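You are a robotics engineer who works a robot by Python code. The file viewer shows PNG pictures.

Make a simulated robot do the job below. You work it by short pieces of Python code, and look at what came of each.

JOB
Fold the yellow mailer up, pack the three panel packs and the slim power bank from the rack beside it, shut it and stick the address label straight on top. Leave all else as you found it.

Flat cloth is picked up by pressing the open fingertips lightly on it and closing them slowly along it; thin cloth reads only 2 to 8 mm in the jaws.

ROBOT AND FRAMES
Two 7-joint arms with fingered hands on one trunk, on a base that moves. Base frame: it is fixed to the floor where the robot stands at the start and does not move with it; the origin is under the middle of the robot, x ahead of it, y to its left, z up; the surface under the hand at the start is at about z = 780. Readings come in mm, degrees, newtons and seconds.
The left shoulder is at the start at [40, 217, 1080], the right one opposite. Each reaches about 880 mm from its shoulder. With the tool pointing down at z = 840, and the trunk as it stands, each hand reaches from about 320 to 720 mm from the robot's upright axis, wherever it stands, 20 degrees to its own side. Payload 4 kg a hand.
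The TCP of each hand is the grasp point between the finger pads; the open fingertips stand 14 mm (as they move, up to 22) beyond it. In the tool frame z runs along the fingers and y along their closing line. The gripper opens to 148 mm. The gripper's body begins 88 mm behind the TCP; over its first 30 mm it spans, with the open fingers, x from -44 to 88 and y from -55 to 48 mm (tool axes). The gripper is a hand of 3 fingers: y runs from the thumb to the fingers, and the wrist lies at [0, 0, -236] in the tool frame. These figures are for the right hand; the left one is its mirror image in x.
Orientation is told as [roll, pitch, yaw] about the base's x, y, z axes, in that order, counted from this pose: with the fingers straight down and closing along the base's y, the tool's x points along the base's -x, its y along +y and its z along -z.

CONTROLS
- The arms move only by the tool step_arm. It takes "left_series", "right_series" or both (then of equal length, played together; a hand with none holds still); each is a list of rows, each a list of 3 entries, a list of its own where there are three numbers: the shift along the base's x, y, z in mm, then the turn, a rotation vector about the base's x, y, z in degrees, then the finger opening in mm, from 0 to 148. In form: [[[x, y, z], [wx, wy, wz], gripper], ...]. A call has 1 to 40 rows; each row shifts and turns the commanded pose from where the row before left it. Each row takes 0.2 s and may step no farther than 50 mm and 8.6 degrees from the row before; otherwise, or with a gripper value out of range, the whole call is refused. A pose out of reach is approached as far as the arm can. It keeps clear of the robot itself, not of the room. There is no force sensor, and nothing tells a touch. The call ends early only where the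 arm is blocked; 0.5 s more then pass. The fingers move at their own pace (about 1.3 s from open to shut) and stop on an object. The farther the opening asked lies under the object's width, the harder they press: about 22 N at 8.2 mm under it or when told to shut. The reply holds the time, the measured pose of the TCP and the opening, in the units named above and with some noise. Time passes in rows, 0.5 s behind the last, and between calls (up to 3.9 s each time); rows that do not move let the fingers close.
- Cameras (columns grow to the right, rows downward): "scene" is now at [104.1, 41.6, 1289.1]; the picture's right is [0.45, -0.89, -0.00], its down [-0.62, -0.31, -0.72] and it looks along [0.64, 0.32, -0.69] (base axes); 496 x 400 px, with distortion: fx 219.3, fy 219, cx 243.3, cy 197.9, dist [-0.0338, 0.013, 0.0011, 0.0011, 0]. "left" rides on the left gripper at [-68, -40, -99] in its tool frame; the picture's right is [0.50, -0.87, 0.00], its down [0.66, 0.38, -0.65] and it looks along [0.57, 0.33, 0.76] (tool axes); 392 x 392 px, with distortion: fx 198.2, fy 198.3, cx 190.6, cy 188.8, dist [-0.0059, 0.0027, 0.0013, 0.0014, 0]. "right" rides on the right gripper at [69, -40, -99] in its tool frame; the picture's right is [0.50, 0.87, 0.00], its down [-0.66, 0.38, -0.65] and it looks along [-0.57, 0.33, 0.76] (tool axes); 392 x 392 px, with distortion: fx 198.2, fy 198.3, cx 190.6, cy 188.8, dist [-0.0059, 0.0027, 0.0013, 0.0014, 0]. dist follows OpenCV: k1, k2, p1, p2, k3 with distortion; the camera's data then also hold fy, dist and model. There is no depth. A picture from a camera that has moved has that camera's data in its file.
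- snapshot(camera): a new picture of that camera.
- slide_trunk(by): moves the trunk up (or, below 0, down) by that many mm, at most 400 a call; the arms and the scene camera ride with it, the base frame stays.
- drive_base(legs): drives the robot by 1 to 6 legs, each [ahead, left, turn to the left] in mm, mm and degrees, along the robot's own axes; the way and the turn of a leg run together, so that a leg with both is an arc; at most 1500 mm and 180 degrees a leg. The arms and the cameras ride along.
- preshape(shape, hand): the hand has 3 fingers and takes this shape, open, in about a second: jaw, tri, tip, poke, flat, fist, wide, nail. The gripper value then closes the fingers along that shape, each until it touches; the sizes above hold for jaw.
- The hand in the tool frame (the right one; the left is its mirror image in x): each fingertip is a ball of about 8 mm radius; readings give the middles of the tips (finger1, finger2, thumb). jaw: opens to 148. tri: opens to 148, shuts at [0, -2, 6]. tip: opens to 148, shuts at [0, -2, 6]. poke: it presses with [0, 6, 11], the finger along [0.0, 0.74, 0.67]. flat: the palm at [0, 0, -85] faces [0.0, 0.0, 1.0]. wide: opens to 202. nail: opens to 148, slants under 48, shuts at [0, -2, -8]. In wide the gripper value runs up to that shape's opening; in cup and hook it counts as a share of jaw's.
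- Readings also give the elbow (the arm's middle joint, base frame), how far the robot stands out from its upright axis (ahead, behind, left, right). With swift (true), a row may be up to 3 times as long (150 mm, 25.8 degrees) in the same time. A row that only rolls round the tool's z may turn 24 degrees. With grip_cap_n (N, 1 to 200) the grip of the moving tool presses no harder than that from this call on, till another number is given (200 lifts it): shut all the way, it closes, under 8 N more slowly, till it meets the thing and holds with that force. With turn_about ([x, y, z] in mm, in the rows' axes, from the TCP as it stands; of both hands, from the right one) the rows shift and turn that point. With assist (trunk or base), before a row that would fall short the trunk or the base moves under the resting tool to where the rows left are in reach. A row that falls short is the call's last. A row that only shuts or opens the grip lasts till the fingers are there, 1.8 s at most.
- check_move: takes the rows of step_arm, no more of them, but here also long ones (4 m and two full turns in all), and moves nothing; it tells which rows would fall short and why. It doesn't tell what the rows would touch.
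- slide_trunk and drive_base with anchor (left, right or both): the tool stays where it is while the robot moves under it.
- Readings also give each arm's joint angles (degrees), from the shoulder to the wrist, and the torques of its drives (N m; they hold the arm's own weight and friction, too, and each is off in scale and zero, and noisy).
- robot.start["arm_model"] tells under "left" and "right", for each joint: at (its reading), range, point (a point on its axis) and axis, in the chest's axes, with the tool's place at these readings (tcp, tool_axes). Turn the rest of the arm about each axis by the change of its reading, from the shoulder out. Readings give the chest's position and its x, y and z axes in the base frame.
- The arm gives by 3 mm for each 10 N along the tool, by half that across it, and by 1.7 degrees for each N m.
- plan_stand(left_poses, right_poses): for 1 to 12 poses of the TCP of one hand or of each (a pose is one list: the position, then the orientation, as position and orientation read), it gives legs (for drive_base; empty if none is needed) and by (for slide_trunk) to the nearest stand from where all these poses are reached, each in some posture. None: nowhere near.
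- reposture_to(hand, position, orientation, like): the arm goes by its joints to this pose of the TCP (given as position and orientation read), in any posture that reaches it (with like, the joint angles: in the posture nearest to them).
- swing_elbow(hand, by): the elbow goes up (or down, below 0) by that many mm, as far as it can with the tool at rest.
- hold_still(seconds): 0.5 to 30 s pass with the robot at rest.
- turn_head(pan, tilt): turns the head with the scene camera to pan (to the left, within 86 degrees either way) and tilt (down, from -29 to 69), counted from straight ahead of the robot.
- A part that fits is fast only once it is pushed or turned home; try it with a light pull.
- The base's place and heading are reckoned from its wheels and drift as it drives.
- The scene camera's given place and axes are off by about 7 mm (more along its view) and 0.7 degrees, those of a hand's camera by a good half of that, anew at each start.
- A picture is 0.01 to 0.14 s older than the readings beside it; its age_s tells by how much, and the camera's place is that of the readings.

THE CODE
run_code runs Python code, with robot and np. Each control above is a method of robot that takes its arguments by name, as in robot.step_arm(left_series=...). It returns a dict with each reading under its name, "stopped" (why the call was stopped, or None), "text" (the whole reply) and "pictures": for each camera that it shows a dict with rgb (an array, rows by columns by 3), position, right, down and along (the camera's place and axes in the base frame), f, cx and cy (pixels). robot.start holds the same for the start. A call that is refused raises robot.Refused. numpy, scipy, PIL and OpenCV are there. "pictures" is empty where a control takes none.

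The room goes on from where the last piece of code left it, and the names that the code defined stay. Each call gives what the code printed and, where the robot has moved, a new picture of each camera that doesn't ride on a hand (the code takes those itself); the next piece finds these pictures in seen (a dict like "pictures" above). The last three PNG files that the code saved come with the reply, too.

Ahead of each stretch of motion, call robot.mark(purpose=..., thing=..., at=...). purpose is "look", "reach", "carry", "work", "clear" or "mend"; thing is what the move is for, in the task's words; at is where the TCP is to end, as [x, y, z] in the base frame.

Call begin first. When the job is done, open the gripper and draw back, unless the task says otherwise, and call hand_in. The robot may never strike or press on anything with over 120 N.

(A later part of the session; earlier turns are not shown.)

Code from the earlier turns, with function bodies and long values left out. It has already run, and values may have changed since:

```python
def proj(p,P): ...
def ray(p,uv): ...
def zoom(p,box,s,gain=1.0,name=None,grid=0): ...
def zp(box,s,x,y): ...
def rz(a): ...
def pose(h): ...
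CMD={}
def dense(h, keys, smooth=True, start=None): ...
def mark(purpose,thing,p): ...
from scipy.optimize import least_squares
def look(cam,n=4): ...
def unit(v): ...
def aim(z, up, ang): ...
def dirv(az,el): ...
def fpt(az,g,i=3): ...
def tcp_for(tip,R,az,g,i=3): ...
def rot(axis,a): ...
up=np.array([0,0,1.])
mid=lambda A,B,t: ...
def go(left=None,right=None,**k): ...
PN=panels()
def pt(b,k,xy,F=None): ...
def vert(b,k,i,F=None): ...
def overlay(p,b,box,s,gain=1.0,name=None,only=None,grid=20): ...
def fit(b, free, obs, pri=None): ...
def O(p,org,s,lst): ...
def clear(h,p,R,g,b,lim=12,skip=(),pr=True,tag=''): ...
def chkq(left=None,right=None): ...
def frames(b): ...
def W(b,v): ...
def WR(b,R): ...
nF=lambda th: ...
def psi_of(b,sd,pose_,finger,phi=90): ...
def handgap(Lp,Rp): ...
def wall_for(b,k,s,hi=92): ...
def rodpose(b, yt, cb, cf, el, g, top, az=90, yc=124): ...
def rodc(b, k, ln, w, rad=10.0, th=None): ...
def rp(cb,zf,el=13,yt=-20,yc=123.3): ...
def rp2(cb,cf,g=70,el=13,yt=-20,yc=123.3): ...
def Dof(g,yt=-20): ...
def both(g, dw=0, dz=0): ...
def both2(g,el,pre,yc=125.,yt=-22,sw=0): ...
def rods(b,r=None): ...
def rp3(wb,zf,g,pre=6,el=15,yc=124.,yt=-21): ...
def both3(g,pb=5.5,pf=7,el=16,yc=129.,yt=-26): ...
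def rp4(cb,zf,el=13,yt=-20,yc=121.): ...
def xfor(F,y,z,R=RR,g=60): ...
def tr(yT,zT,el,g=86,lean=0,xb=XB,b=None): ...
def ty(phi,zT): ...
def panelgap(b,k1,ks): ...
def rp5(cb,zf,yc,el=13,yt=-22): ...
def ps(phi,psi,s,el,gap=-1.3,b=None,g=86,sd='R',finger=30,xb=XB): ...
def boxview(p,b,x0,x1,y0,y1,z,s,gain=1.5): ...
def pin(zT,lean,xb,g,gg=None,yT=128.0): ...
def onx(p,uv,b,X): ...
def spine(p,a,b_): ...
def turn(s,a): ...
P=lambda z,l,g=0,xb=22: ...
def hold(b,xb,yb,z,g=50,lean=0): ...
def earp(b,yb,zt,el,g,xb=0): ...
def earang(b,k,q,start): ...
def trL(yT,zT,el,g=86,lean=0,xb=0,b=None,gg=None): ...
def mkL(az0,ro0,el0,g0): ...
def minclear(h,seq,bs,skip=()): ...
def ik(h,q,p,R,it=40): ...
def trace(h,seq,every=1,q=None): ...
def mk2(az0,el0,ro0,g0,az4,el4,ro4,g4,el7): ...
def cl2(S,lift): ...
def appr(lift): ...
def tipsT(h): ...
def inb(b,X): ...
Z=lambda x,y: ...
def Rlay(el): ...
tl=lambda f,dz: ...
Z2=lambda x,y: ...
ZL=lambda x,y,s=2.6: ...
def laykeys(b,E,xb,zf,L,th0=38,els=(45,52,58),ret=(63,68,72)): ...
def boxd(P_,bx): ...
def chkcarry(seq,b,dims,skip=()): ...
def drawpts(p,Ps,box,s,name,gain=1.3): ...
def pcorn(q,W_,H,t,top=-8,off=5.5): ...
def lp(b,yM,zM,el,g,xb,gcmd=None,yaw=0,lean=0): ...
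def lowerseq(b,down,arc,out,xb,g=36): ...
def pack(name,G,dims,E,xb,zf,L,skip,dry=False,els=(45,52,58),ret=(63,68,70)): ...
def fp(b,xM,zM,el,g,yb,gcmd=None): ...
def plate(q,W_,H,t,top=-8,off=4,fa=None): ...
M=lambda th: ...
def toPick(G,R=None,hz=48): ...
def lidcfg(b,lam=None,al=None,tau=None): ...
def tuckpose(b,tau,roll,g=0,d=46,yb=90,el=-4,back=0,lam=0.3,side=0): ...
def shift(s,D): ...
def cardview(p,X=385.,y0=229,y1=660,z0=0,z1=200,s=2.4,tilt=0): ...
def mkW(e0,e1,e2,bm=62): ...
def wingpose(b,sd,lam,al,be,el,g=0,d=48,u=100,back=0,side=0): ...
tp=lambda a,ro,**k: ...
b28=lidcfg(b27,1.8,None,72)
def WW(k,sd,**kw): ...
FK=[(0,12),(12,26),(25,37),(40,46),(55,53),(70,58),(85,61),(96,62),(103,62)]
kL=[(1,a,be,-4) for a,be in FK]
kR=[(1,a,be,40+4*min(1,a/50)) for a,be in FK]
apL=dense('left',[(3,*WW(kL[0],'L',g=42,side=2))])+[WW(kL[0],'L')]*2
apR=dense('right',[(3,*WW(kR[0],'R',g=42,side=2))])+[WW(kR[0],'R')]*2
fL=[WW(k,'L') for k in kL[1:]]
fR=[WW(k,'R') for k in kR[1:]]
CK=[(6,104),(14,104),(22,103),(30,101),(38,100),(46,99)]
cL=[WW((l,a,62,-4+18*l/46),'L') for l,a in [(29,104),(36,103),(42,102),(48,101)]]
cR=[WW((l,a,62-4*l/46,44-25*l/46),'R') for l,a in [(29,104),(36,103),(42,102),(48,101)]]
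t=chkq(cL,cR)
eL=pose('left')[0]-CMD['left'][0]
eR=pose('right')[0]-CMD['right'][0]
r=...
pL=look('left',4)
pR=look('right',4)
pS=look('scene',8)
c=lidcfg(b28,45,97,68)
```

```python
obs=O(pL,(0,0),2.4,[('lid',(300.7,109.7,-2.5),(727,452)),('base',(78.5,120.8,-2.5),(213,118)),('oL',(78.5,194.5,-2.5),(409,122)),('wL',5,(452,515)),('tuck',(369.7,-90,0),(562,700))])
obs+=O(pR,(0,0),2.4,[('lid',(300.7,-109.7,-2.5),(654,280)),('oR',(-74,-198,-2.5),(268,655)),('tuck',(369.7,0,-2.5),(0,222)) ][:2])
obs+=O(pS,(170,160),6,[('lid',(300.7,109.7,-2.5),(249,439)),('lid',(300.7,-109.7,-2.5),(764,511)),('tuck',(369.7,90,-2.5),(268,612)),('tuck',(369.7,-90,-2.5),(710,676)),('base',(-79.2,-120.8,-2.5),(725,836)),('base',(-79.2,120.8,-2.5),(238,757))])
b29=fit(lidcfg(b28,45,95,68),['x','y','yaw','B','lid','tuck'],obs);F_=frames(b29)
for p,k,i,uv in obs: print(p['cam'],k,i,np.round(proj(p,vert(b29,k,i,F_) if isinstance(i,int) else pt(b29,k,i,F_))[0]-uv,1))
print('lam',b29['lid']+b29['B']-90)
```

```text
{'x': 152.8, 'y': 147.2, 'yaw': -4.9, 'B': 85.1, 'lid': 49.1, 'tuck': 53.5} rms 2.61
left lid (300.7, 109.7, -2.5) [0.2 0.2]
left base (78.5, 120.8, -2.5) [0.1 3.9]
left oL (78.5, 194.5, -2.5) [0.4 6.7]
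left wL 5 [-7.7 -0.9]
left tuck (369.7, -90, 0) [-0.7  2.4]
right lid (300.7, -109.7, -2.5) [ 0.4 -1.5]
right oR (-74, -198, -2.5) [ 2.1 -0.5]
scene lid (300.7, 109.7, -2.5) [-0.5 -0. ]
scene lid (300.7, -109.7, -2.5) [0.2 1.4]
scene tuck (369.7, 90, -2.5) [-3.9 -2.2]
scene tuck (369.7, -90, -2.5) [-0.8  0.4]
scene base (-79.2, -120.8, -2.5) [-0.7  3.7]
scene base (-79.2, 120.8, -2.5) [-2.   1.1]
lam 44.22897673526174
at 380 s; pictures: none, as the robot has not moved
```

```python
PN['lid']=('B',(151.7,0),(0,-1,0),[(151.7,-108.5),(151.7,108.5),(302.7,108.5),(302.7,-108.5)])
PN['tuck']=('lid',(302.7,0),(0,-1,0),[(302.7,-104.5),(302.7,104.5),(355.7,104.5),(365.7,100),(369.7,90),(369.7,-90),(365.7,-100),(355.7,-104.5)])
for k,t in (('wL',1),('wR',-1)): PN[k]=PN[k][:3]+([(x,t*y) for x,y in [(152.7,108.5),(156.7,125),(166.7,141),(186.7,157),(217.7,174.5),(273,174.5),(297.7,108.5)]],)
b29=lidcfg(b28,45,95,68);b29.update(y=146.5)
overlay(pL,b29,(0,0,392,392),2.4,1.2,'l.png',only=['tuck','lid','wL','B','oL'],grid=40);overlay(pR,b29,(0,0,392,392),2.4,1.2,'r.png',only=['tuck','lid','wR','oR','F'],grid=40);overlay(pS,b29,(170,160,330,320),6,1.3,'s.png');
def corner(b,lam,tau,dt,gP=0,gQ=0,g=72,yb=0):
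    c=lidcfg(b,lam,None,tau);P_=pt(c,'tuck',(302.7+dt,yb,-10.5-gP));Rl_,tl_=frames(c)['lid'];q=(P_-tl_)@Rl_
    span=1.5*(8+g/2);wq=-10.5-gQ;dw=q[2]-wq;du=np.sqrt(max(span**2-dw**2,0));Q_=Rl_@[q[0]-du,yb,wq]+tl_
    n=unit(P_-Q_);ey_=Rl_[:,1];z=np.cross(n,ey_);z=z if z@(tl_+Rl_@[151.7,0,0]-P_)>0 else -z
    R=aim(z,n,150);return tcp_for(P_,R,150,g),R,g
def elof(R): return round(float(np.degrees(-np.arcsin(R[2,2]))))
CKs=[(45,68,50,5,8),(45,74,50,0,5),(46,84,50,0,3),(47,94,50,0,1),(48,104,50,0,0),(53,106,49,0,0),(58,106,47,0,0),(63,106,45,0,0),(68,105,42,0,0),(72,103,36,0,0)]
for k in CKs:
    q=corner(b29,*k);c=lidcfg(b29,k[0],92,k[1]);print(k,elof(q[1]),'tip',np.round(inb(b29,pt(c,'tuck',(369.7,0,-2.5)))),'P',np.round(inb(b29,q[0]+q[1]@fpt(150,72))),clear('left',*q,c,lim=8,pr=False))
```

```text
(45, 68, 50, 5, 8) 73 tip [-84.  -0. 158.] P [-73.  -0. 176.] {'lid': 'f30_tip 7', 'tuck': 'f150_tip 4'}
(45, 74, 50, 0, 5) 70 tip [-81.  -0. 151.] P [-70.  -0. 166.] {'lid': 'f30_tip 4', 'tuck': 'f150_tip -1'}
(46, 84, 50, 0, 3) 66 tip [-76.   0. 139.] P [-68.   0. 156.] {'lid': 'f30_tip 2', 'tuck': 'f150_tip -1'}
(47, 94, 50, 0, 1) 66 tip [-68.  -0. 127.] P [-64.  -0. 146.] {'lid': 'f30_tip 0', 'tuck': 'f150_tip -1'}
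(48, 104, 50, 0, 0) 67 tip [-60.   0. 118.] P [-59.   0. 137.] {'lid': 'f30_tip -1', 'tuck': 'f150_tip -1'}
(53, 106, 49, 0, 0) 64 tip [-61.  -0. 105.] P [-62.  -0. 124.] {'lid': 'f30_tip -1', 'tuck': 'f150_tip -1'}
(58, 106, 47, 0, 0) 62 tip [-63.  -0.  92.] P [-65.  -0. 113.] {'lid': 'f30_tip -1', 'tuck': 'f150_tip -1'}
(63, 106, 45, 0, 0) 60 tip [-63.  -0.  79.] P [-67.  -0. 102.] {'lid': 'f30_tip -1', 'tuck': 'f150_tip -1'}
(68, 105, 42, 0, 0) 60 tip [-64.  -0.  66.] P [-69.   0.  92.] {'lid': 'f-90_tip -1', 'tuck': 'f150_tip -1'}
(72, 103, 36, 0, 0) 63 tip [-66.  -0.  56.] P [-71.  -0.  87.] {'F': 'f150_tip 8', 'lid': 'f-90_tip -1', 'tuck': 'f150_tip -1'}
at 380 s; pictures: l.png, r.png, s.png
```

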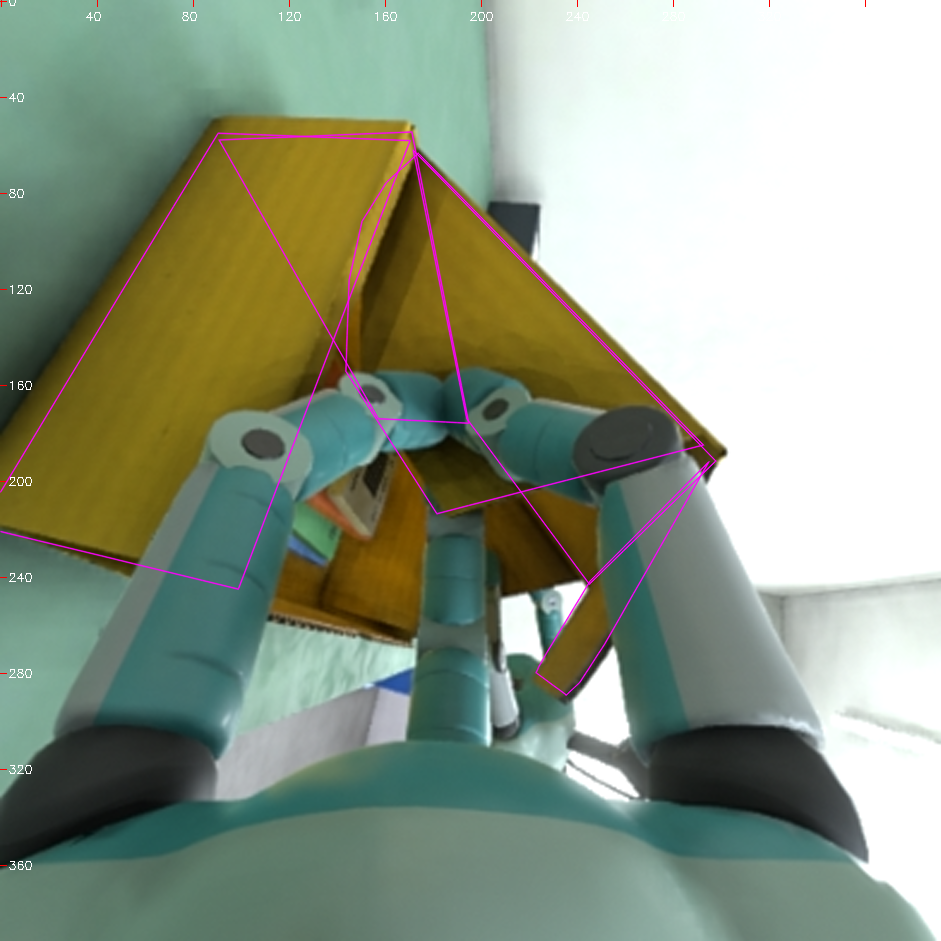

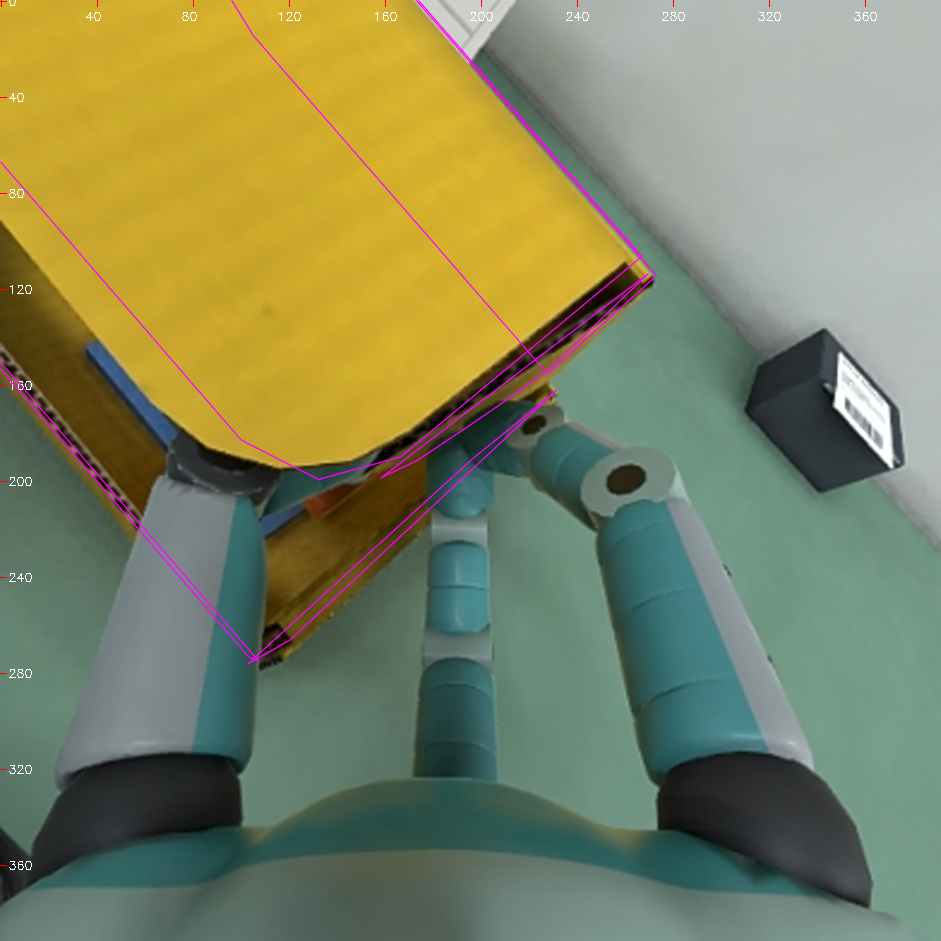

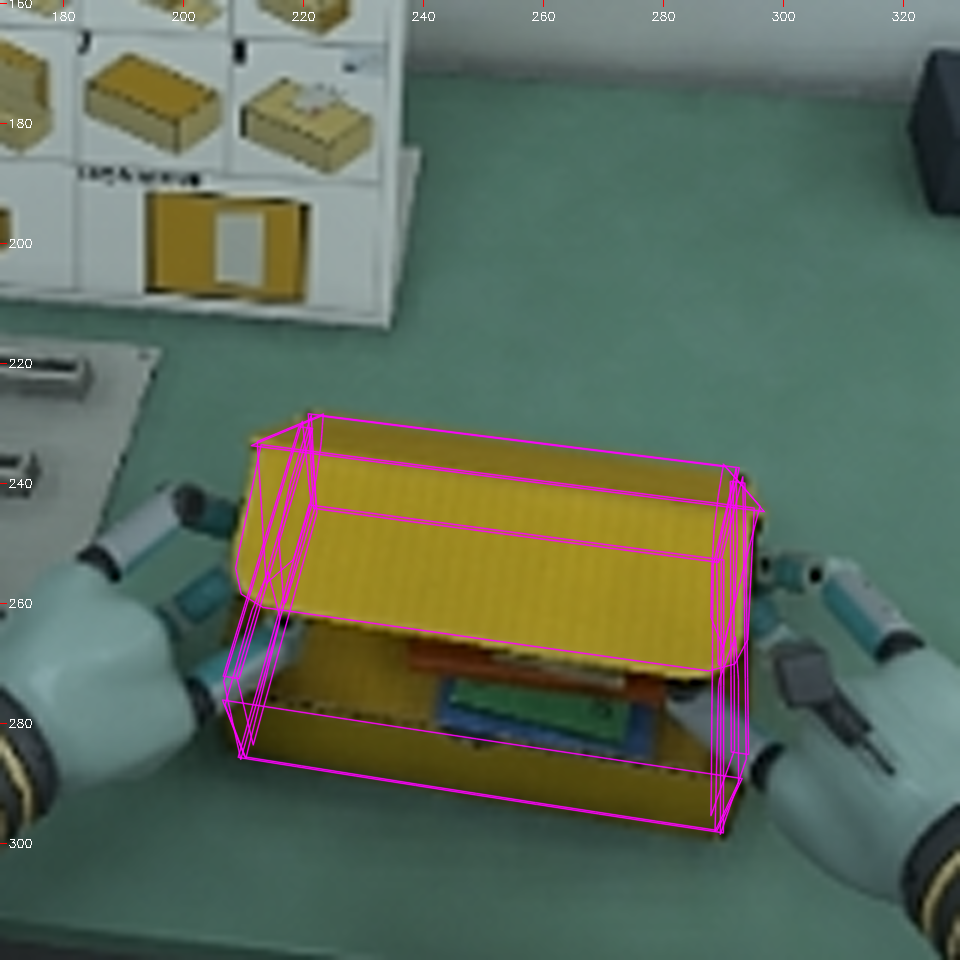

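```python
PN['tuck']=('lid',(302.7,0),(0,-1,0),[(302.7,-104.5),(302.7,104.5),(361,104.5),(371,100),(375,90),(375,-90),(371,-100),(361,-104.5)])
CKs=[(45,68,54,5,7),(45,74,54,0,5),(46,84,54,0,3),(47,94,54,0,1),(48,104,54,0,0),(53,107,53,0,0),(58,107,51,0,0),(63,106,48,0,0),(68,105,43,0,0)]
ck=[corner(b29,*k) for k in CKs]
ex=rz(b29['yaw'])@np.array([1.,0,0]);ey=rz(b29['yaw'])@np.array([0,1.,0])
p0,R0,_=CMD['left'];Rc=ck[0][1];zt=R0[:,2]
sL=dense('left',[(2,p0+7*ey,R0,24),(2,p0-26*ex+14*ey,R0,26),(2,p0-62*ex+40*ey+[0,0,6],mid(R0,Rc,.1),34),(3,W(b29,[-112,125,190]),mid(R0,Rc,.5),56),(3,W(b29,[-70,40,228]),mid(R0,Rc,.88),72),(2,ck[0][0]+[-3,0,16],Rc,72),(2,*ck[0])])
for q in sL: clear('left',*q,b29,lim=8)
print(handgap(sL,[CMD['right']]));t=chkq(sL+ck,None);print(t);print(np.round(trace('left',sL+ck)[::4]))
```

```text
left [138. 254. 111.] {'eFL': 'f150_mid 7', 'wL': 'f-90_tip -7', 'oL': 'f150_mid 3', 'sL': 'f150_mid 3', 'iL': 'f150_tip 7'}
 left [138. 257. 111.] {'wL': 'f-90_tip -2', 'oL': 'f150_tip 3', 'sL': 'f150_tip 3', 'iL': 'f150_tip 6'}
 left [129. 261. 111.] {'wL': 'f30_tip 1', 'oL': 'f150_tip 4', 'sL': 'f150_tip 4', 'iL': 'f150_tip 8'}
 left [113. 266. 111.] {'wL': 'f30_tip 2', 'oL': 'f150_tip 6', 'sL': 'f150_tip 6'}
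 left [ 95. 281. 112.] {}
 left [ 78. 294. 117.] {}
 left [ 66. 292. 134.] {}
 left [ 56. 286. 165.] {}
 left [ 52. 277. 190.] {}
 left [ 59. 256. 207.] {}
 left [ 74. 221. 222.] {}
 left [ 90. 190. 228.] {}
 left [105. 163. 222.] {}
 left [116. 149. 213.] {}
 left [118. 149. 205.] {}
 left [119. 149. 197.] {'tuck': 'f150_tip 4'}
72
left hand would fall short: row 7, 8, 9, 10, 11, 12, 13, 14, 15, 16, 17, 18, 19, 20, 21, 22, 23, 24, 25 (row 7: joint 4 at its end (1 is at the shoulder); short by 14.0 mm and 6.0 degrees; another posture of the arm reaches the last pose; with assist the robot looks for a place from which the rows are in reach)
[[  12.   48.  -52.  128.  -10.  -40.  -78.    0.]
 [   4.   54.  -50.  135.  -13.  -44.  -72.    0.]
 [   8.   51.  -47.  144.   19.  -84.  -63.   53.]
 [  37.   35.  -54.  144.   93. -164.    5.   62.]
 [  72.   24.  -73.  144.  122. -158.   41.    1.]
 [  70.   14.  -70.  123.  122. -154.   36.    0.]
 [  64.   14.  -76.  131.  107. -161.   43.    0.]
 [  51.   14.  -70.  127.   92. -158.   27.    0.]]
at 380 s; pictures: scene
```

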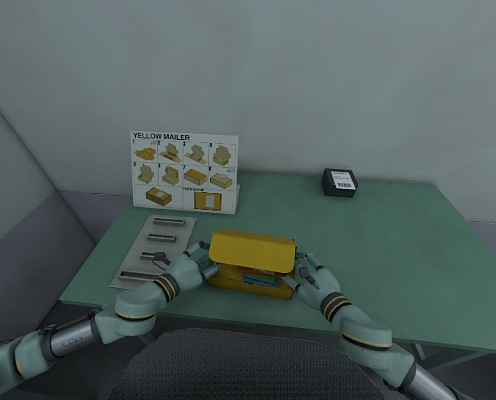

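```python
def Rside(b,be,el,roll=0,fa=30,t=1):
    cb,sb=np.cos(np.radians(be)),np.sin(np.radians(be));h=np.array([sb,-t*cb,0]);n=np.array([-cb,-t*sb,0])
    z=h*np.cos(np.radians(el))-up*np.sin(np.radians(el));return WR(b,rot(z,roll)@aim(z,n,fa))
best=None
for be1,el1,be2,el2 in ((35,12,15,35),(30,8,10,25),(35,20,20,45)):
    R1=Rside(b29,be1,el1);R2=Rside(b29,be2,el2)
    sL=dense('left',[(2,p0+7*ey+[0,0,2],R0,24),(2,p0-26*ex+14*ey+[0,0,3],mid(R0,R1,.25),26),(3,p0-52*ex+52*ey+[0,0,10],R1,34),(3,W(b29,[-62,165,178]),R2,48),(4,W(b29,[-56,95,236]),mid(R2,Rc,.5),64),(4,ck[0][0]+[-4,12,26],mid(R2,Rc,.97),72),(3,*ck[0])])
    o=trace('left',sL+ck);print((be1,el1,be2,el2),minclear('left',sL[4:-1],[b29]*30),chkq(sL+ck,None)[:140]);print(np.round(o[::5]))
    if best is None: best=sL
```

```text
(35, 12, 15, 35) (14.0, 'oL f150_tip') every row is in reach
[[  12.   48.  -52.  128.  -10.  -40.  -78.    0.]
 [   7.   63.  -46.  122.  -24.    1.  -81.    0.]
 [  46.   72.  -71.  118.  -65.   31.  -43.    0.]
 [  60.   70.  -71.  129. -105.   44.   14.    0.]
 [  69.   53.  -69.  143. -148.   84.   72.    0.]
 [  79.   29.  -77.  137. -164.  121.   96.    0.]
 [  81.   17.  -81.  124. -164.  130.  110.    0.]
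 [  97.   12. -112.  130. -164.  106.  148.    0.]
 [  95.   10. -120.  125. -161.   94.  155.    0.]]
(30, 8, 10, 25) (14.0, 'oL f150_tip') left hand would fall short: row 15 (row 15: joint 4 at its end (1 is at the shoulder); short by 11.0 mm and 7.0 degrees; another posture of 
[[  12.   48.  -52.  128.  -10.  -40.  -78.    0.]
 [   5.   61.  -41.  118.  -29.   12.  -82.    0.]
 [  29.   66.  -50.  110.  -57.   45.  -64.    0.]
 [  42.   70.  -54.  124.  -88.   41.   -7.    0.]
 [  54.   54.  -55.  143. -149.   81.   65.    0.]
 [  79.   30.  -79.  138. -164.  116.  100.    0.]
 [  81.   17.  -82.  124. -164.  130.  111.    0.]
 [  97.   12. -112.  130. -164.  106.  148.    0.]
 [  95.   10. -120.  125. -161.   94.  155.    0.]]
(35, 20, 20, 45) (14.0, 'tuck f150_tip') every row is in reach
[[  12.   48.  -52.  128.  -10.  -40.  -78.    0.]
 [  21.   67.  -60.  126.   -4.   -7.  -92.    0.]
 [ 110.   62. -147.  124.  -12.    6.  -71.    0.]
 [ 121.   58. -143.  132. -115.   21.   51.    0.]
 [ 115.   46. -124.  141. -143.   56.  105.    0.]
 [ 112.   25. -115.  135. -139.   78.  133.    0.]
 [ 108.   14. -112.  124. -133.   85.  145.    0.]
 [ 105.    8. -121.  130. -158.   94.  160.    0.]
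 [  98.    8. -124.  125. -159.   90.  160.    0.]]
at 380 s; pictures: scene
```

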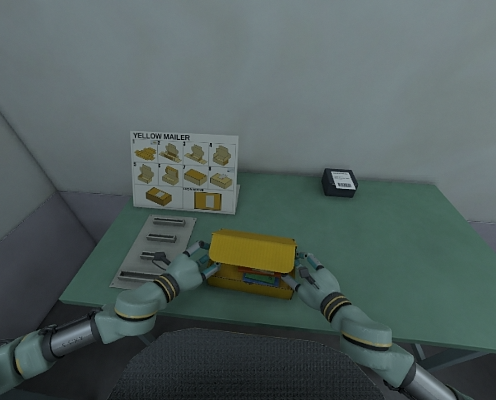

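```python
def corner(b,lam,tau,dt,gP=0,gQ=0,g=72,yb=0):
    c=lidcfg(b,lam,None,tau);P_=pt(c,'tuck',(302.7+dt,yb,-10.5-gP));Rl_,tl_=frames(c)['lid'];q=(P_-tl_)@Rl_
    span=1.5*(8+g/2);wq=-10.5-gQ;dw=q[2]-wq;du=np.sqrt(max(span**2-dw**2,0));Q_=Rl_@[q[0]-du,yb,wq]+tl_
    n=unit(Q_-P_);z=np.cross(n,Rl_[:,1]);z=z if z@(tl_+Rl_@[151.7,0,0]-P_)>0 else -z
    R=aim(z,n,-90);return tcp_for(Q_,R,-90,g),R,g
def onlid(b,lam,u,el,gQ=0,g=72,yb=0):
    c=lidcfg(b,lam);Q_=pt(c,'lid',(151.7+u,yb,-10.5-gQ));R=WR(b,aim(dirv(0,el),np.cos(np.radians(el))*up+np.sin(np.radians(el))*np.array([1.,0,0]),-90));return tcp_for(Q_,R,-90,g),R,g
CKs=[(45,68,54,5,7),(45,74,54,0,5),(46,84,54,0,3),(47,94,54,0,1),(48,104,54,0,0),(53,107,53,0,0),(58,107,51,0,0),(63,106,48,0,0),(67,105,43,0,0)]
ck=[corner(b29,*k) for k in CKs];Rc=ck[0][1]
fin=[onlid(b29,73,118,66),onlid(b29,80,124,68),onlid(b29,90,130,66)]
for k,q in zip(CKs,ck): c=lidcfg(b29,k[0],92,k[1]);print(k,elof(q[1]),'tip',np.round(inb(b29,pt(c,'tuck',(375,0,-2.5)))),'P',np.round(inb(b29,q[0]+q[1]@fpt(150,72))),'Q',np.round(inb(b29,q[0]+q[1]@fpt(-90,72))))
R1=Rside(b29,35,14);R2=Rside(b29,16,38)
sL=dense('left',[(2,p0+7*ey+[0,0,2],R0,24),(2,p0-26*ex+14*ey+[0,0,3],mid(R0,R1,.25),26),(3,p0-52*ex+52*ey+[0,0,10],R1,34),(3,W(b29,[-56,168,180]),R2,48),(4,W(b29,[-44,92,240]),mid(R2,Rc,.5),64),(4,ck[0][0]+[-2,12,28],mid(R2,Rc,.97),72),(3,*ck[0])])
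o=trace('left',sL+ck+fin);t=chkq(sL+ck+fin,None);print(minclear('left',sL[4:-1],[b29]*30),handgap(sL,[CMD['right']]),t);print(np.round(o[::5]))
assert 'every' in t
mark('reach','yellow mailer',ck[0][0]);r=go(sL,None)
pL=look('left',4);pR=look('right',4);pS=look('scene',8)
overlay(pL,b29,(0,0,392,392),2.4,1.2,'l.png',only=['tuck','lid','wL','F','oL'],grid=40);overlay(pR,b29,(0,0,392,392),2.2,1.2,'r.png',only=['tuck','lid','wR','oR','F'],grid=40);overlay(pS,b29,(170,160,330,320),5,1.3,'s.png');
```

```text
(45, 68, 54, 5, 7) 67 tip [-89.  -0. 155.] P [-77.  38. 175.] Q [-16.  -0. 200.]
(45, 74, 54, 0, 5) 60 tip [-86.  -0. 149.] P [-73.  38. 164.] Q [-16.  -0. 197.]
(46, 84, 54, 0, 3) 54 tip [-80.   0. 135.] P [-71.  38. 153.] Q [-17.   0. 192.]
(47, 94, 54, 0, 1) 54 tip [-72.  -0. 123.] P [-67.  38. 143.] Q [-13.  -0. 181.]
(48, 104, 54, 0, 0) 57 tip [-62.  -0. 114.] P [-61.  38. 133.] Q [ -6.  -0. 170.]
(53, 107, 53, 0, 0) 55 tip [-61.  -0.  99.] P [-62.  38. 120.] Q [ -8.  -0. 158.]
(58, 107, 51, 0, 0) 55 tip [-63.  -0.  86.] P [-65.  38. 109.] Q [-11.  -0. 147.]
(63, 106, 48, 0, 0) 56 tip [-64.  -0.  74.] P [-68.  38.  99.] Q [-13.  -0. 136.]
(67, 105, 43, 0, 0) 59 tip [-65.   0.  63.] P [-69.  38.  93.] Q [-12.   0. 127.]
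(14.0, 'oL f150_tip') 24 every row is in reach
[[  12.   48.  -52.  128.  -10.  -40.  -78.    0.]
 [  11.   64.  -50.  123.  -19.   -1.  -83.    0.]
 [  59.   72.  -84.  119.  -66.   28.  -38.    0.]
 [  81.   59.  -82.  133. -122.   65.   29.    0.]
 [  91.   20.  -91.  130. -150.  115.   67.    0.]
 [  89.   15.  -99.  131. -164.  118.   73.    0.]
 [  99.    6. -125.  130. -164.   96.  104.    1.]
 [  94.    6. -127.  127. -157.   87.  106.    0.]]
t 386.6 stopped: None
left at [ 98.4 151.8 188.1] err [-0.2  2.2 -0.5] rot err [-0.   0.1  0.2] gap 71.6 
   tips [[-37.7, 21.3, 5.8], [37.6, 22.2, 6.1], [-0.7, -42.4, 5.6]] 
   q [103.5, 13.7, -109.1, 127.3, -138.6, 93.0, 86.6] tau [16.55, 1.08, 6.25, -0.55, -0.4, -0.1, 0.09] elbow [ 70.8 410.1 505.9]
right at [125.6  40.7 113. ] err [-1.7 -2.3  2.1] rot err [-0.2 -0.1 -0.2] gap 7.0 
   tips [[4.3, 4.2, 5.4], [-6.2, 4.5, 6.3], [-0.2, -14.8, 5.2]] 
   q [7.5, 39.1, -45.7, 133.1, 3.1, -53.1, 148.7] tau [5.4, 4.43, 2.18, 5.56, 0.1, 0.7, 0.04] elbow [-219.2 -293.3  138.4]
at 387 s; pictures: scene, l.png, r.png, s.png
```

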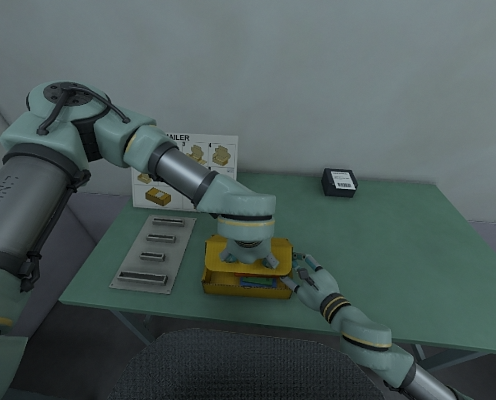

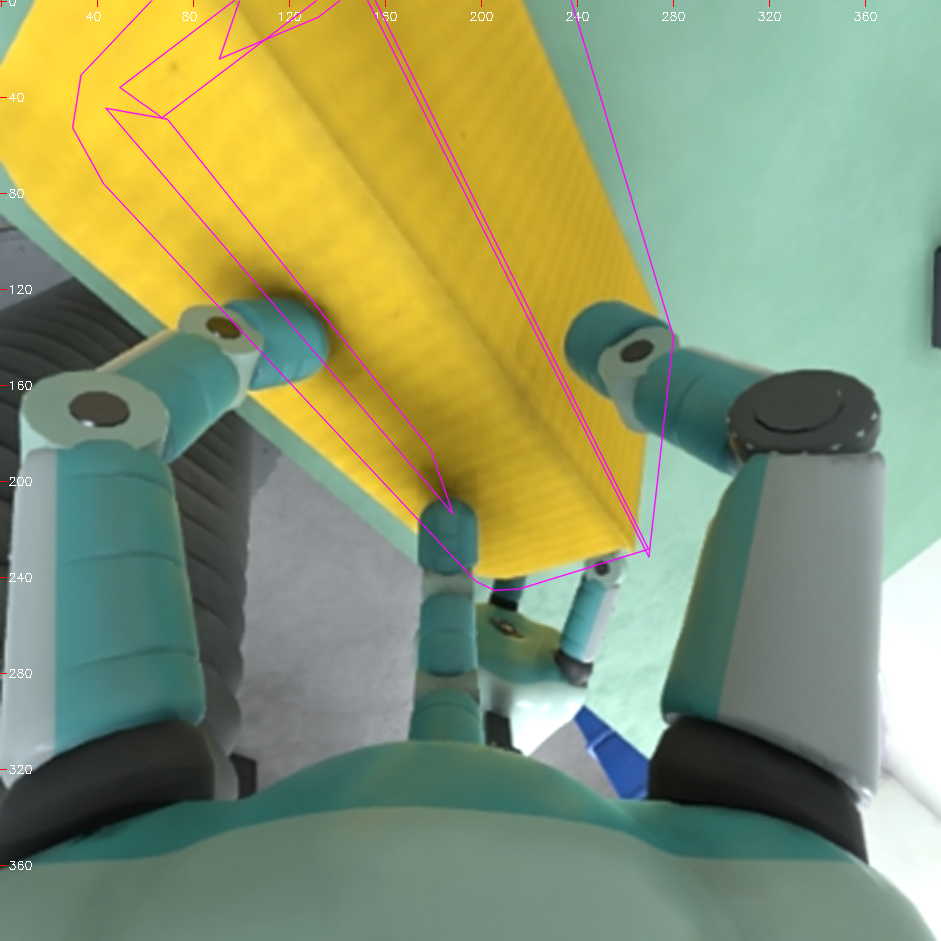

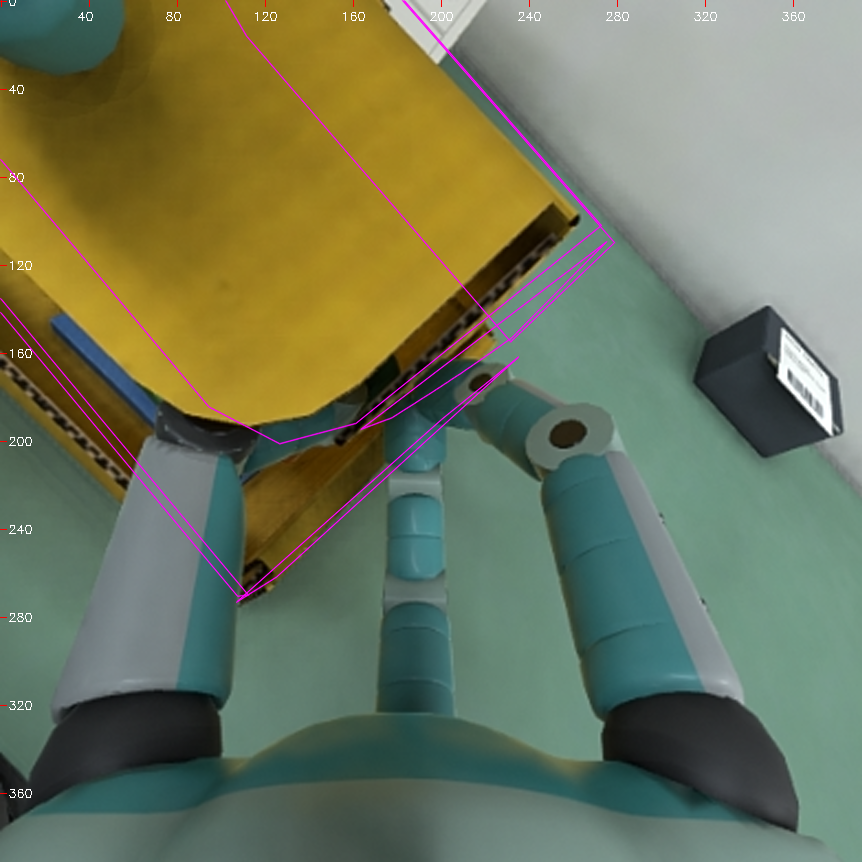

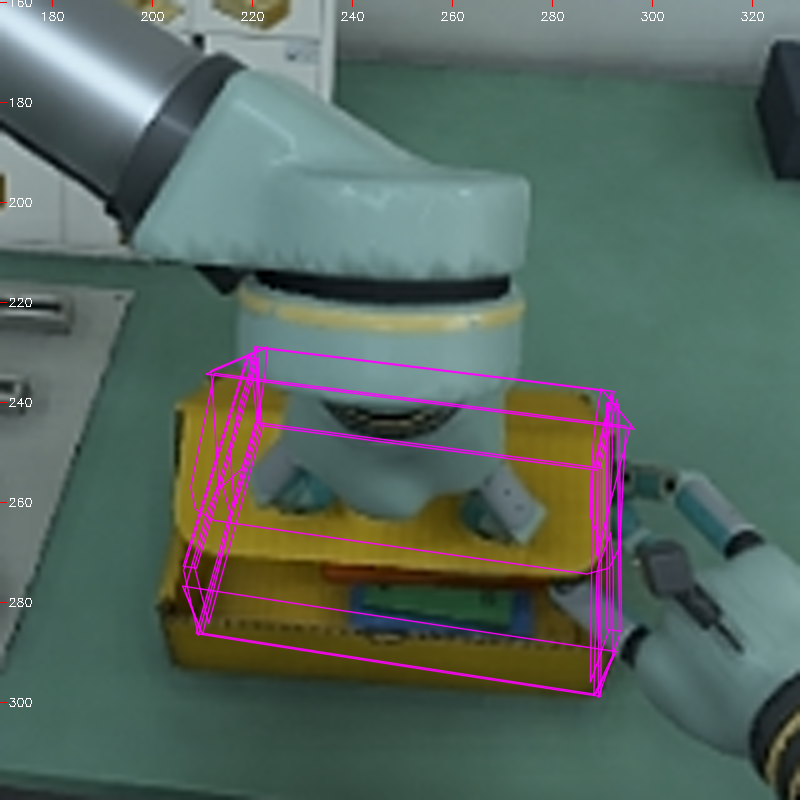

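```python
obs=O(pS,(170,160),5,[('base',(-79.2,-120.8,-2.5),(598,699)),('base',(-79.2,120.8,-2.5),(173,668)),('oL',(-78.5,194.5,-2.5),(158,606)),('lid',(303.7,109.7,-2.5),(173,408)),('tuck',(375,90,-2.5),(206,553)),('tuck',(375,-90,-2.5),(570,578))])
obs+=O(pR,(0,0),2.2,[('lid',(303.7,-109.7,-2.5),(581,217)),('oR',(-74,-198,-2.5),(247,575))])
obs+=O(pL,(0,0),2.4,[('lid',(303.7,-109.7,-2.5),(636,549)),('lid',(151.7,-109.7,-2.5),(660,325))])
c=dict(b29);c.update(yaw=2,x=148)
b30=fit(c,['x','y','yaw','lid','tuck'],obs);F_=frames(b30)
for p,k,i,uv in obs: print(p['cam'],k,i,np.round(proj(p,pt(b30,k,i,F_))[0]-uv,1))
overlay(pL,b30,(0,0,392,392),2.4,1.2,'l.png',only=['tuck','lid'],grid=40);overlay(pR,b30,(0,0,392,392),2.2,1.2,'r.png',only=['tuck','lid','wR','oR','F'],grid=40);overlay(pS,b30,(170,160,330,320),5,1.3,'s.png');
clear('left',*pose('left'),72,b30,lim=20);
```

```text
{'x': 144.6, 'y': 156.6, 'yaw': 0.3, 'lid': 52.0, 'tuck': 92.7} rms 2.12
scene base (-79.2, -120.8, -2.5) [-0.5  2.7]
scene base (-79.2, 120.8, -2.5) [0.2 0.6]
scene oL (-78.5, 194.5, -2.5) [ 0.2 -0.1]
scene lid (303.7, 109.7, -2.5) [ 0.9 -1.4]
scene tuck (375, 90, -2.5) [ 0.2 -0.6]
scene tuck (375, -90, -2.5) [-0.3  1. ]
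right lid (303.7, -109.7, -2.5) [-0.4 -0.9]
right oR (-74, -198, -2.5) [7.3 0.4]
left lid (303.7, -109.7, -2.5) [-1.7  4.4]
left lid (151.7, -109.7, -2.5) [ 0.9 -0.3]
 left [ 98. 152. 188.] {'lid': 'f-90_tip 16', 'tuck': 'f150_tip 14'}
at 387 s; pictures: l.png, r.png, s.png
```

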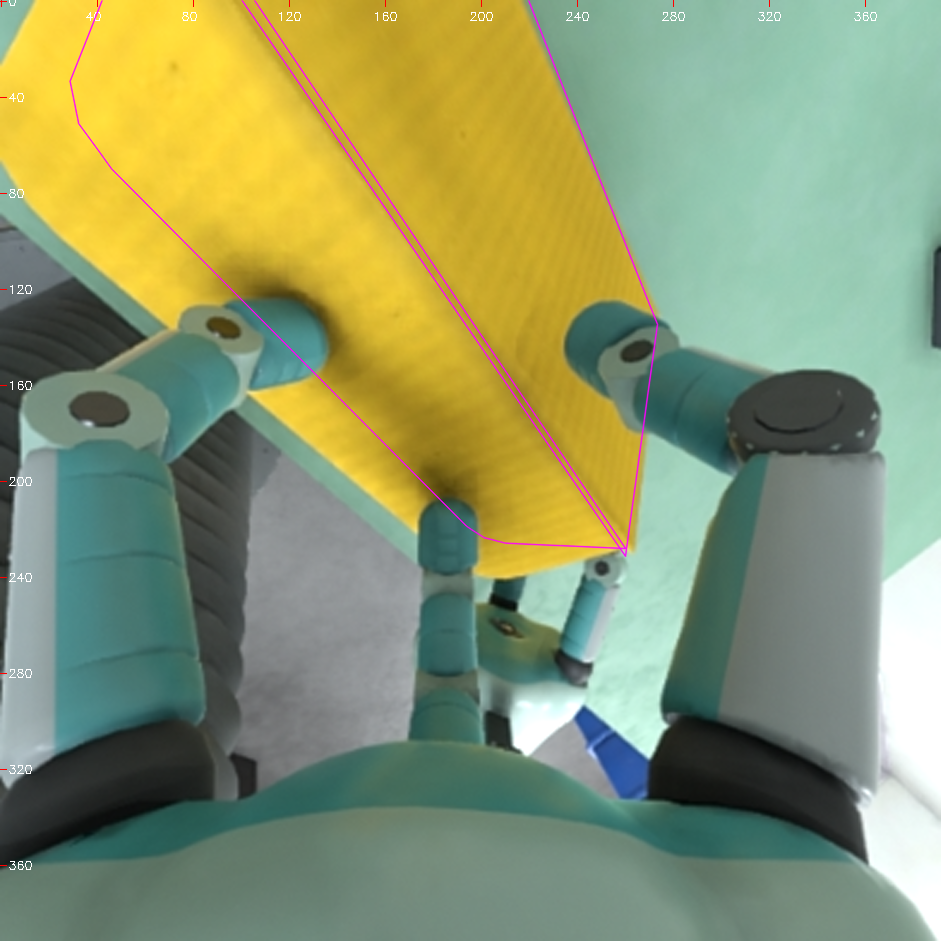

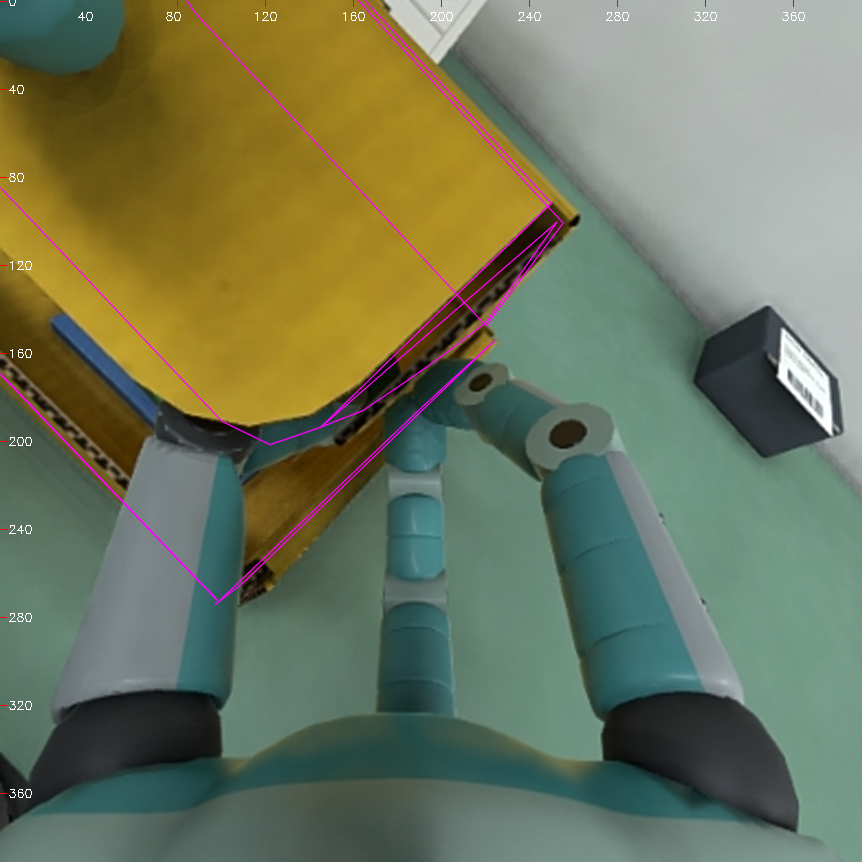

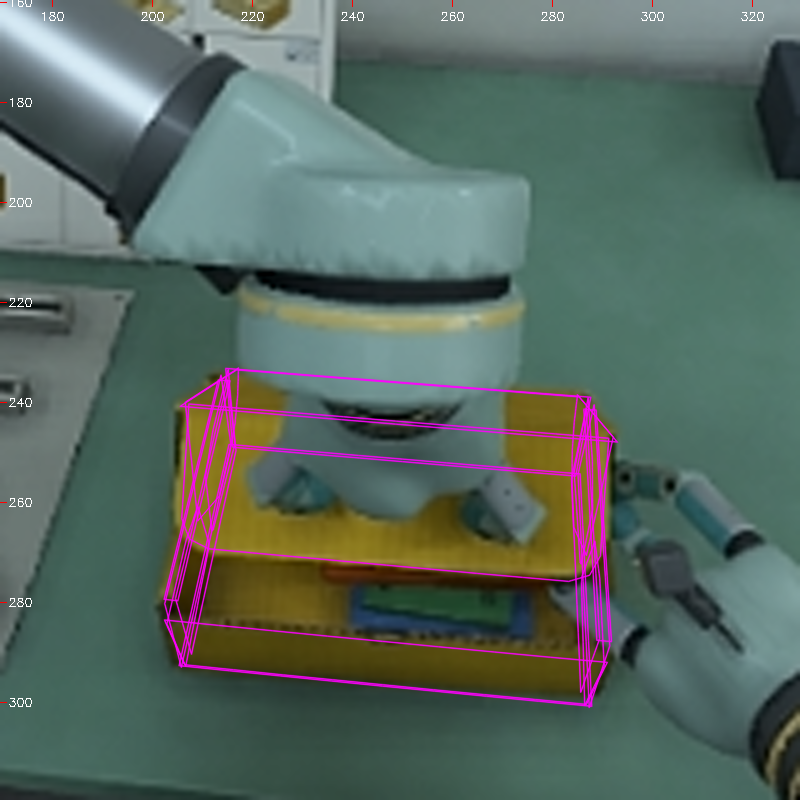

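```python
def fit2(b,free,obs,lines,pri=None):
    def f(x):
        c=dict(b);c.update(zip(free,x));F=frames(c);res=[]
        for p,k,i,uv in obs:
            X=vert(c,k,i,F) if isinstance(i,int) else pt(c,k,i,F);res+=list(proj(p,X)[0]-uv)
        for p,k,A,B,uv in lines:
            A_,B_=pt(c,k,A,F),pt(c,k,B,F);n=unit(np.cross(A_-p['position'],B_-p['position']));res.append(200*n@unit(ray(p,[uv])[0]))
        return np.r_[res,[(v-b[k])/(pri or {}).get(k,60) for k,v in zip(free,x)]]
    s=least_squares(f,[b[k] for k in free],loss='soft_l1');c=dict(b);c.update(zip(free,s.x))
    print({k:round(float(c[k]),1) for k in free},np.round(s.fun[:-len(free)],1));return c
def Ln(p,org,s,k,A,B,pts): return [(p,k,A,B,np.array(zp(org,s,*uv))) for uv in pts]
obs=O(pS,(170,160),5,[('base',(-79.2,-120.8,-2.5),(598,699)),('base',(-79.2,120.8,-2.5),(173,668)),('oL',(-78.5,194.5,-2.5),(158,606)),('lid',(303.7,109.7,-2.5),(173,408))])
obs+=O(pR,(0,0),2.2,[('lid',(303.7,-109.7,-2.5),(581,217))])+O(pL,(0,0),2.4,[('lid',(303.7,-109.7,-2.5),(636,549))])
lines=Ln(pL,(0,0),2.4,'tuck',(375,90,-2.5),(375,-90,-2.5),[(100,272),(270,418),(400,523)])+Ln(pS,(170,160),5,'tuck',(375,90,-2.5),(375,-90,-2.5),[(230,554),(540,576)])
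lines+=Ln(pR,(0,0),2.2,'tuck',(375,90,-2.5),(375,-90,-2.5),[(5,222),(110,350)])+Ln(pR,(0,0),2.2,'F',(-151.7,115,-1.25),(-151.7,-115,-1.25),[(8,358),(120,480)])+Ln(pS,(170,160),5,'F',(-151.7,115,-1.25),(-151.7,-115,-1.25),[(230,624),(540,645)])
lines+=Ln(pL,(0,0),2.4,'lid',(152,108,-2.5),(152,-108,-2.5),[(525,5),(630,250)])+Ln(pR,(0,0),2.2,'oR',(-78,-194.5,-2.5),(78,-194.5,-2.5),[(290,575),(380,487)])
c=dict(b29);c.update(yaw=2,x=148,y=155)
b30=fit2(c,['x','y','yaw','lid','tuck','F','B'],obs,lines,pri={'B':3})
overlay(pL,b30,(0,0,392,392),2.4,1.2,'l.png',only=['tuck','lid'],grid=40);overlay(pR,b30,(0,0,392,392),2.2,1.2,'r.png',only=['tuck','lid','wR','oR','F'],grid=40);overlay(pS,b30,(170,160,330,320),5,1.3,'s.png');
clear('left',*pose('left'),72,b30,lim=20);
```

```text
{'x': 148.0, 'y': 156.6, 'yaw': 2.0, 'lid': 53.5, 'tuck': 70.1, 'F': 82.5, 'B': 82.9} [ 0.1  0.3  1.   0.6  1.1 -0.   1.2 -0.8  2.2  0.   2.1 -0.2 -0.5  1.   0.3 -1.1 -0.8 -5.3 -0.4 -1.1  1.5 -0.4 -0.4  5.   4.5  4.8  7.6]
 left [ 98. 152. 188.] {'lid': 'f-90_tip 16', 'tuck': 'f150_tip 3'}
at 387 s; pictures: l.png, r.png, s.png
```

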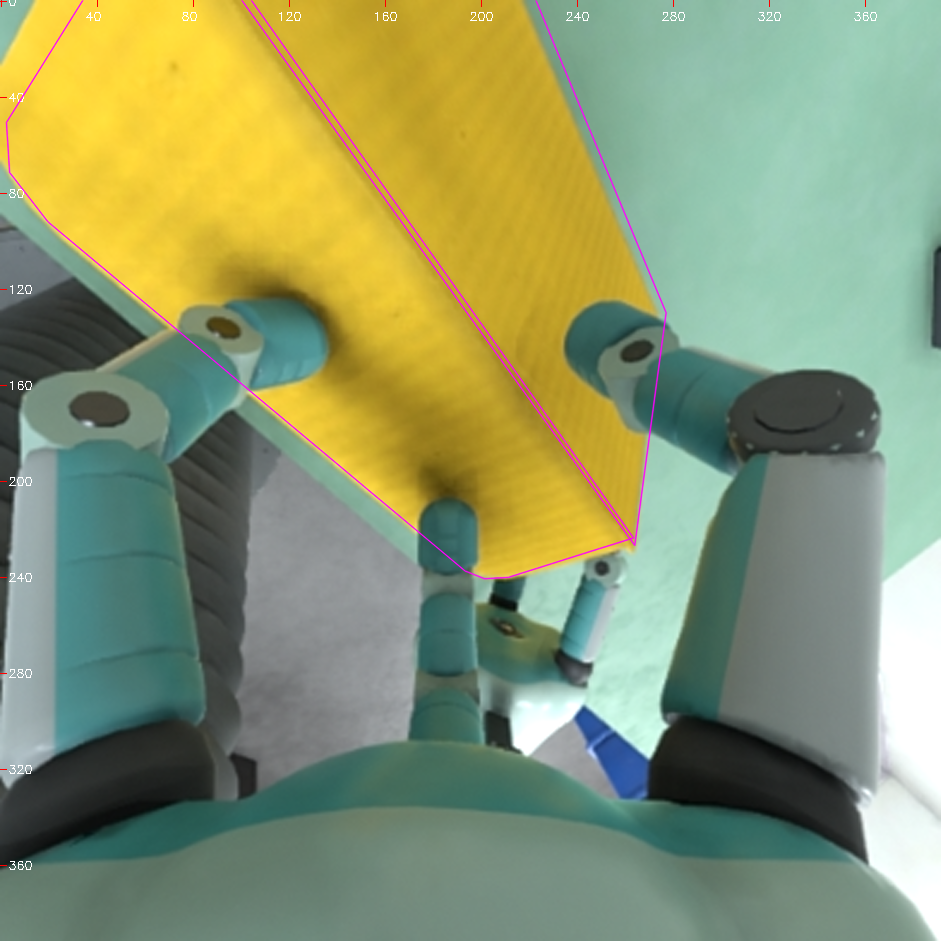

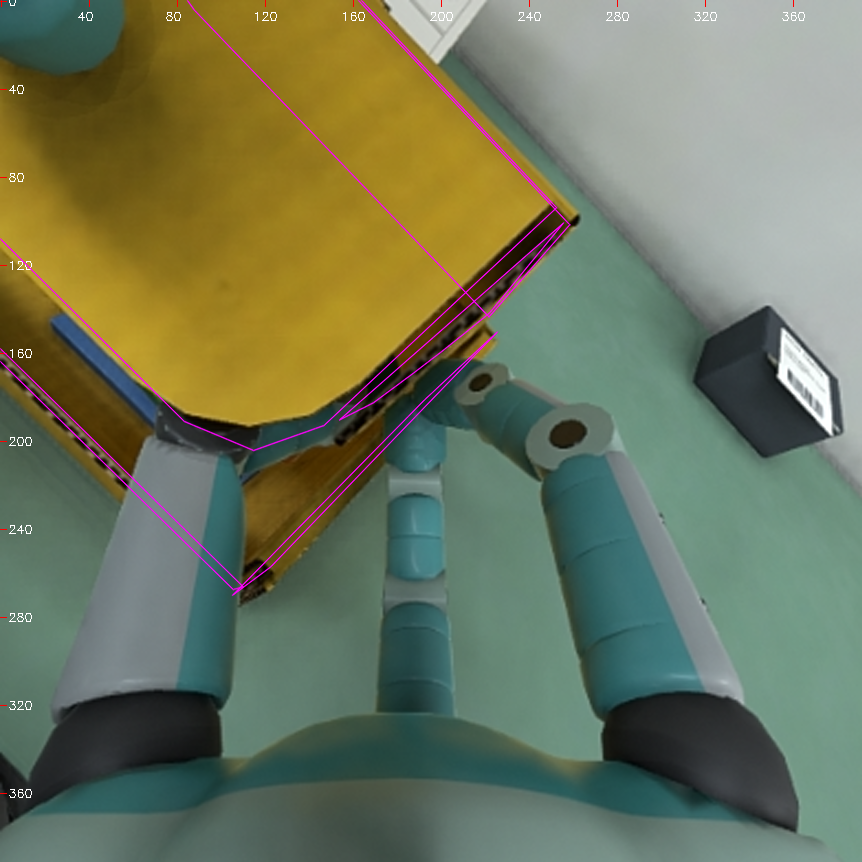

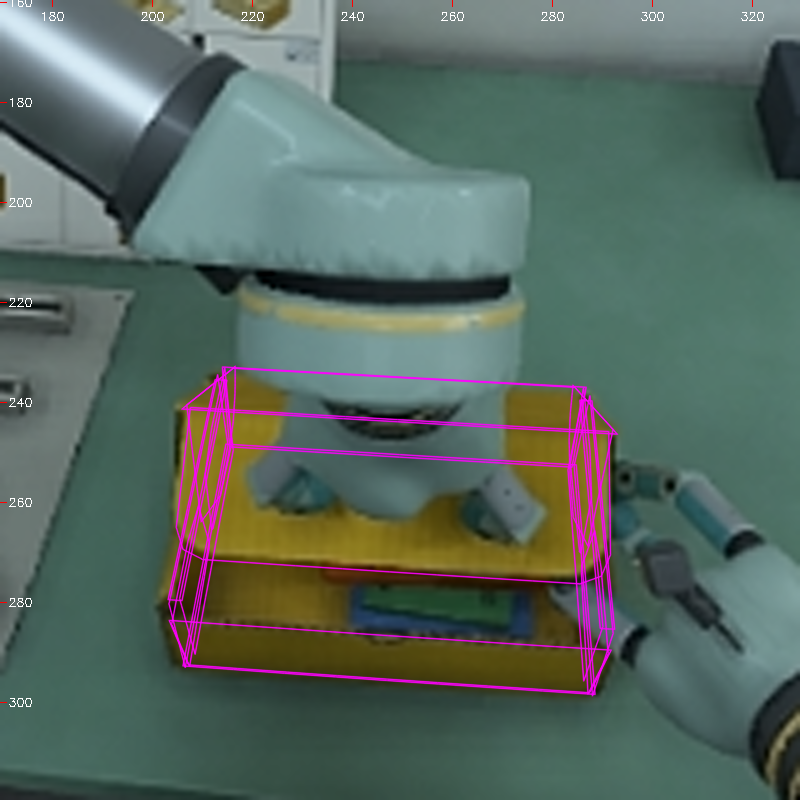

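```python
b30.update(B=84.5,lid=51.9)
ex=rz(b30['yaw'])@np.array([1.,0,0]);ey=rz(b30['yaw'])@np.array([0,1.,0])
def stop(b,be,el,g=36,gap=1.5,yb=-78,z=64):
    R=Rside(b,be,el,0,-90,-1);K=W(b,[78+z*np.tan(np.radians(90-b['B']))+11+gap,yb,z]);return K-R@fpt(-90,g,1),R,g
p0,R0,_=CMD['right']
for be in (-10,0):
    st=stop(b30,be,32);R1=Rside(b30,40,22,0,-90,-1)
    sR=[(p0-6*ey+[0,0,2],R0,36)]*3
    sR+=dense('right',[(2,p0-28*ex-10*ey+[0,0,3],R0,36),(2,p0-52*ex-40*ey+[0,0,6],mid(R0,R1,.6),36),(3,W(b30,[-10,-195,112]),mid(R1,st[1],.3),36),(4,W(b30,[140,-150,80]),mid(R1,st[1],.9),36),(3,st[0]+14*ex+[0,0,4],st[1],36),(2,*st)],start=sR[-1])
    print(be,chkq(None,sR),handgap([CMD['left']],sR),np.round(trace('right',sR)[-1]))
for q in sR: clear('right',*q,b30,lim=8)
```

```text
-10 right hand would fall short: row 15, 16, 17, 18, 19 (row 15: the arm is stretched; short by 37.0 mm and 2.0 degrees; the last pose is in reach with the trunk moved by -100.0 mm; with assist the robot looks for a place from which the rows are in reach) 30 [  70.    4. -122.   14.  -28.   91.  128.   17.]
0 right hand would fall short: row 17, 18 (row 17: the arm is stretched; short by 18.0 mm and 1.0 degrees; another posture of the arm reaches the last pose; with assist the robot looks for a place from which the rows are in reach) 30 [  72.    6. -136.   20.   -7.   80.  133.    0.]
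 right [128.  37. 113.] {'tuck': 'f-90_prox 8', 'wR': 'f-90_tip 0', 'oR': 'f150_tip 7', 'sR': 'f150_tip 7'}
 right [128.  37. 113.] {'tuck': 'f-90_prox 8', 'wR': 'f-90_tip 0', 'oR': 'f150_tip 7', 'sR': 'f150_tip 7'}
 right [128.  37. 113.] {'tuck': 'f-90_prox 8', 'wR': 'f-90_tip 0', 'oR': 'f150_tip 7', 'sR': 'f150_tip 7'}
 right [113.  36. 113.] {'wR': 'f-90_tip -1'}
 right [100.  32. 114.] {'wR': 'f-90_tip 1'}
 right [ 85.  19. 116.] {}
 right [ 77.   1. 117.] {}
 right [ 88. -15. 116.] {}
 right [115. -31. 114.] {}
 right [145. -39. 112.] {}
 right [181. -34. 107.] {}
 right [227. -23.  99.] {}
 right [269.  -7.  90.] {}
 right [293.  11.  80.] {}
 right [303.  48.  67.] {}
 right [311.  97.  54.] {}
 right [314. 121.  45.] {}
 right [310. 120.  43.] {}
 right [300. 120.  41.] {'B': 'f-90_prox 2', 'lid': 'f-90_prox 5'}
at 387 s; pictures: scene
```

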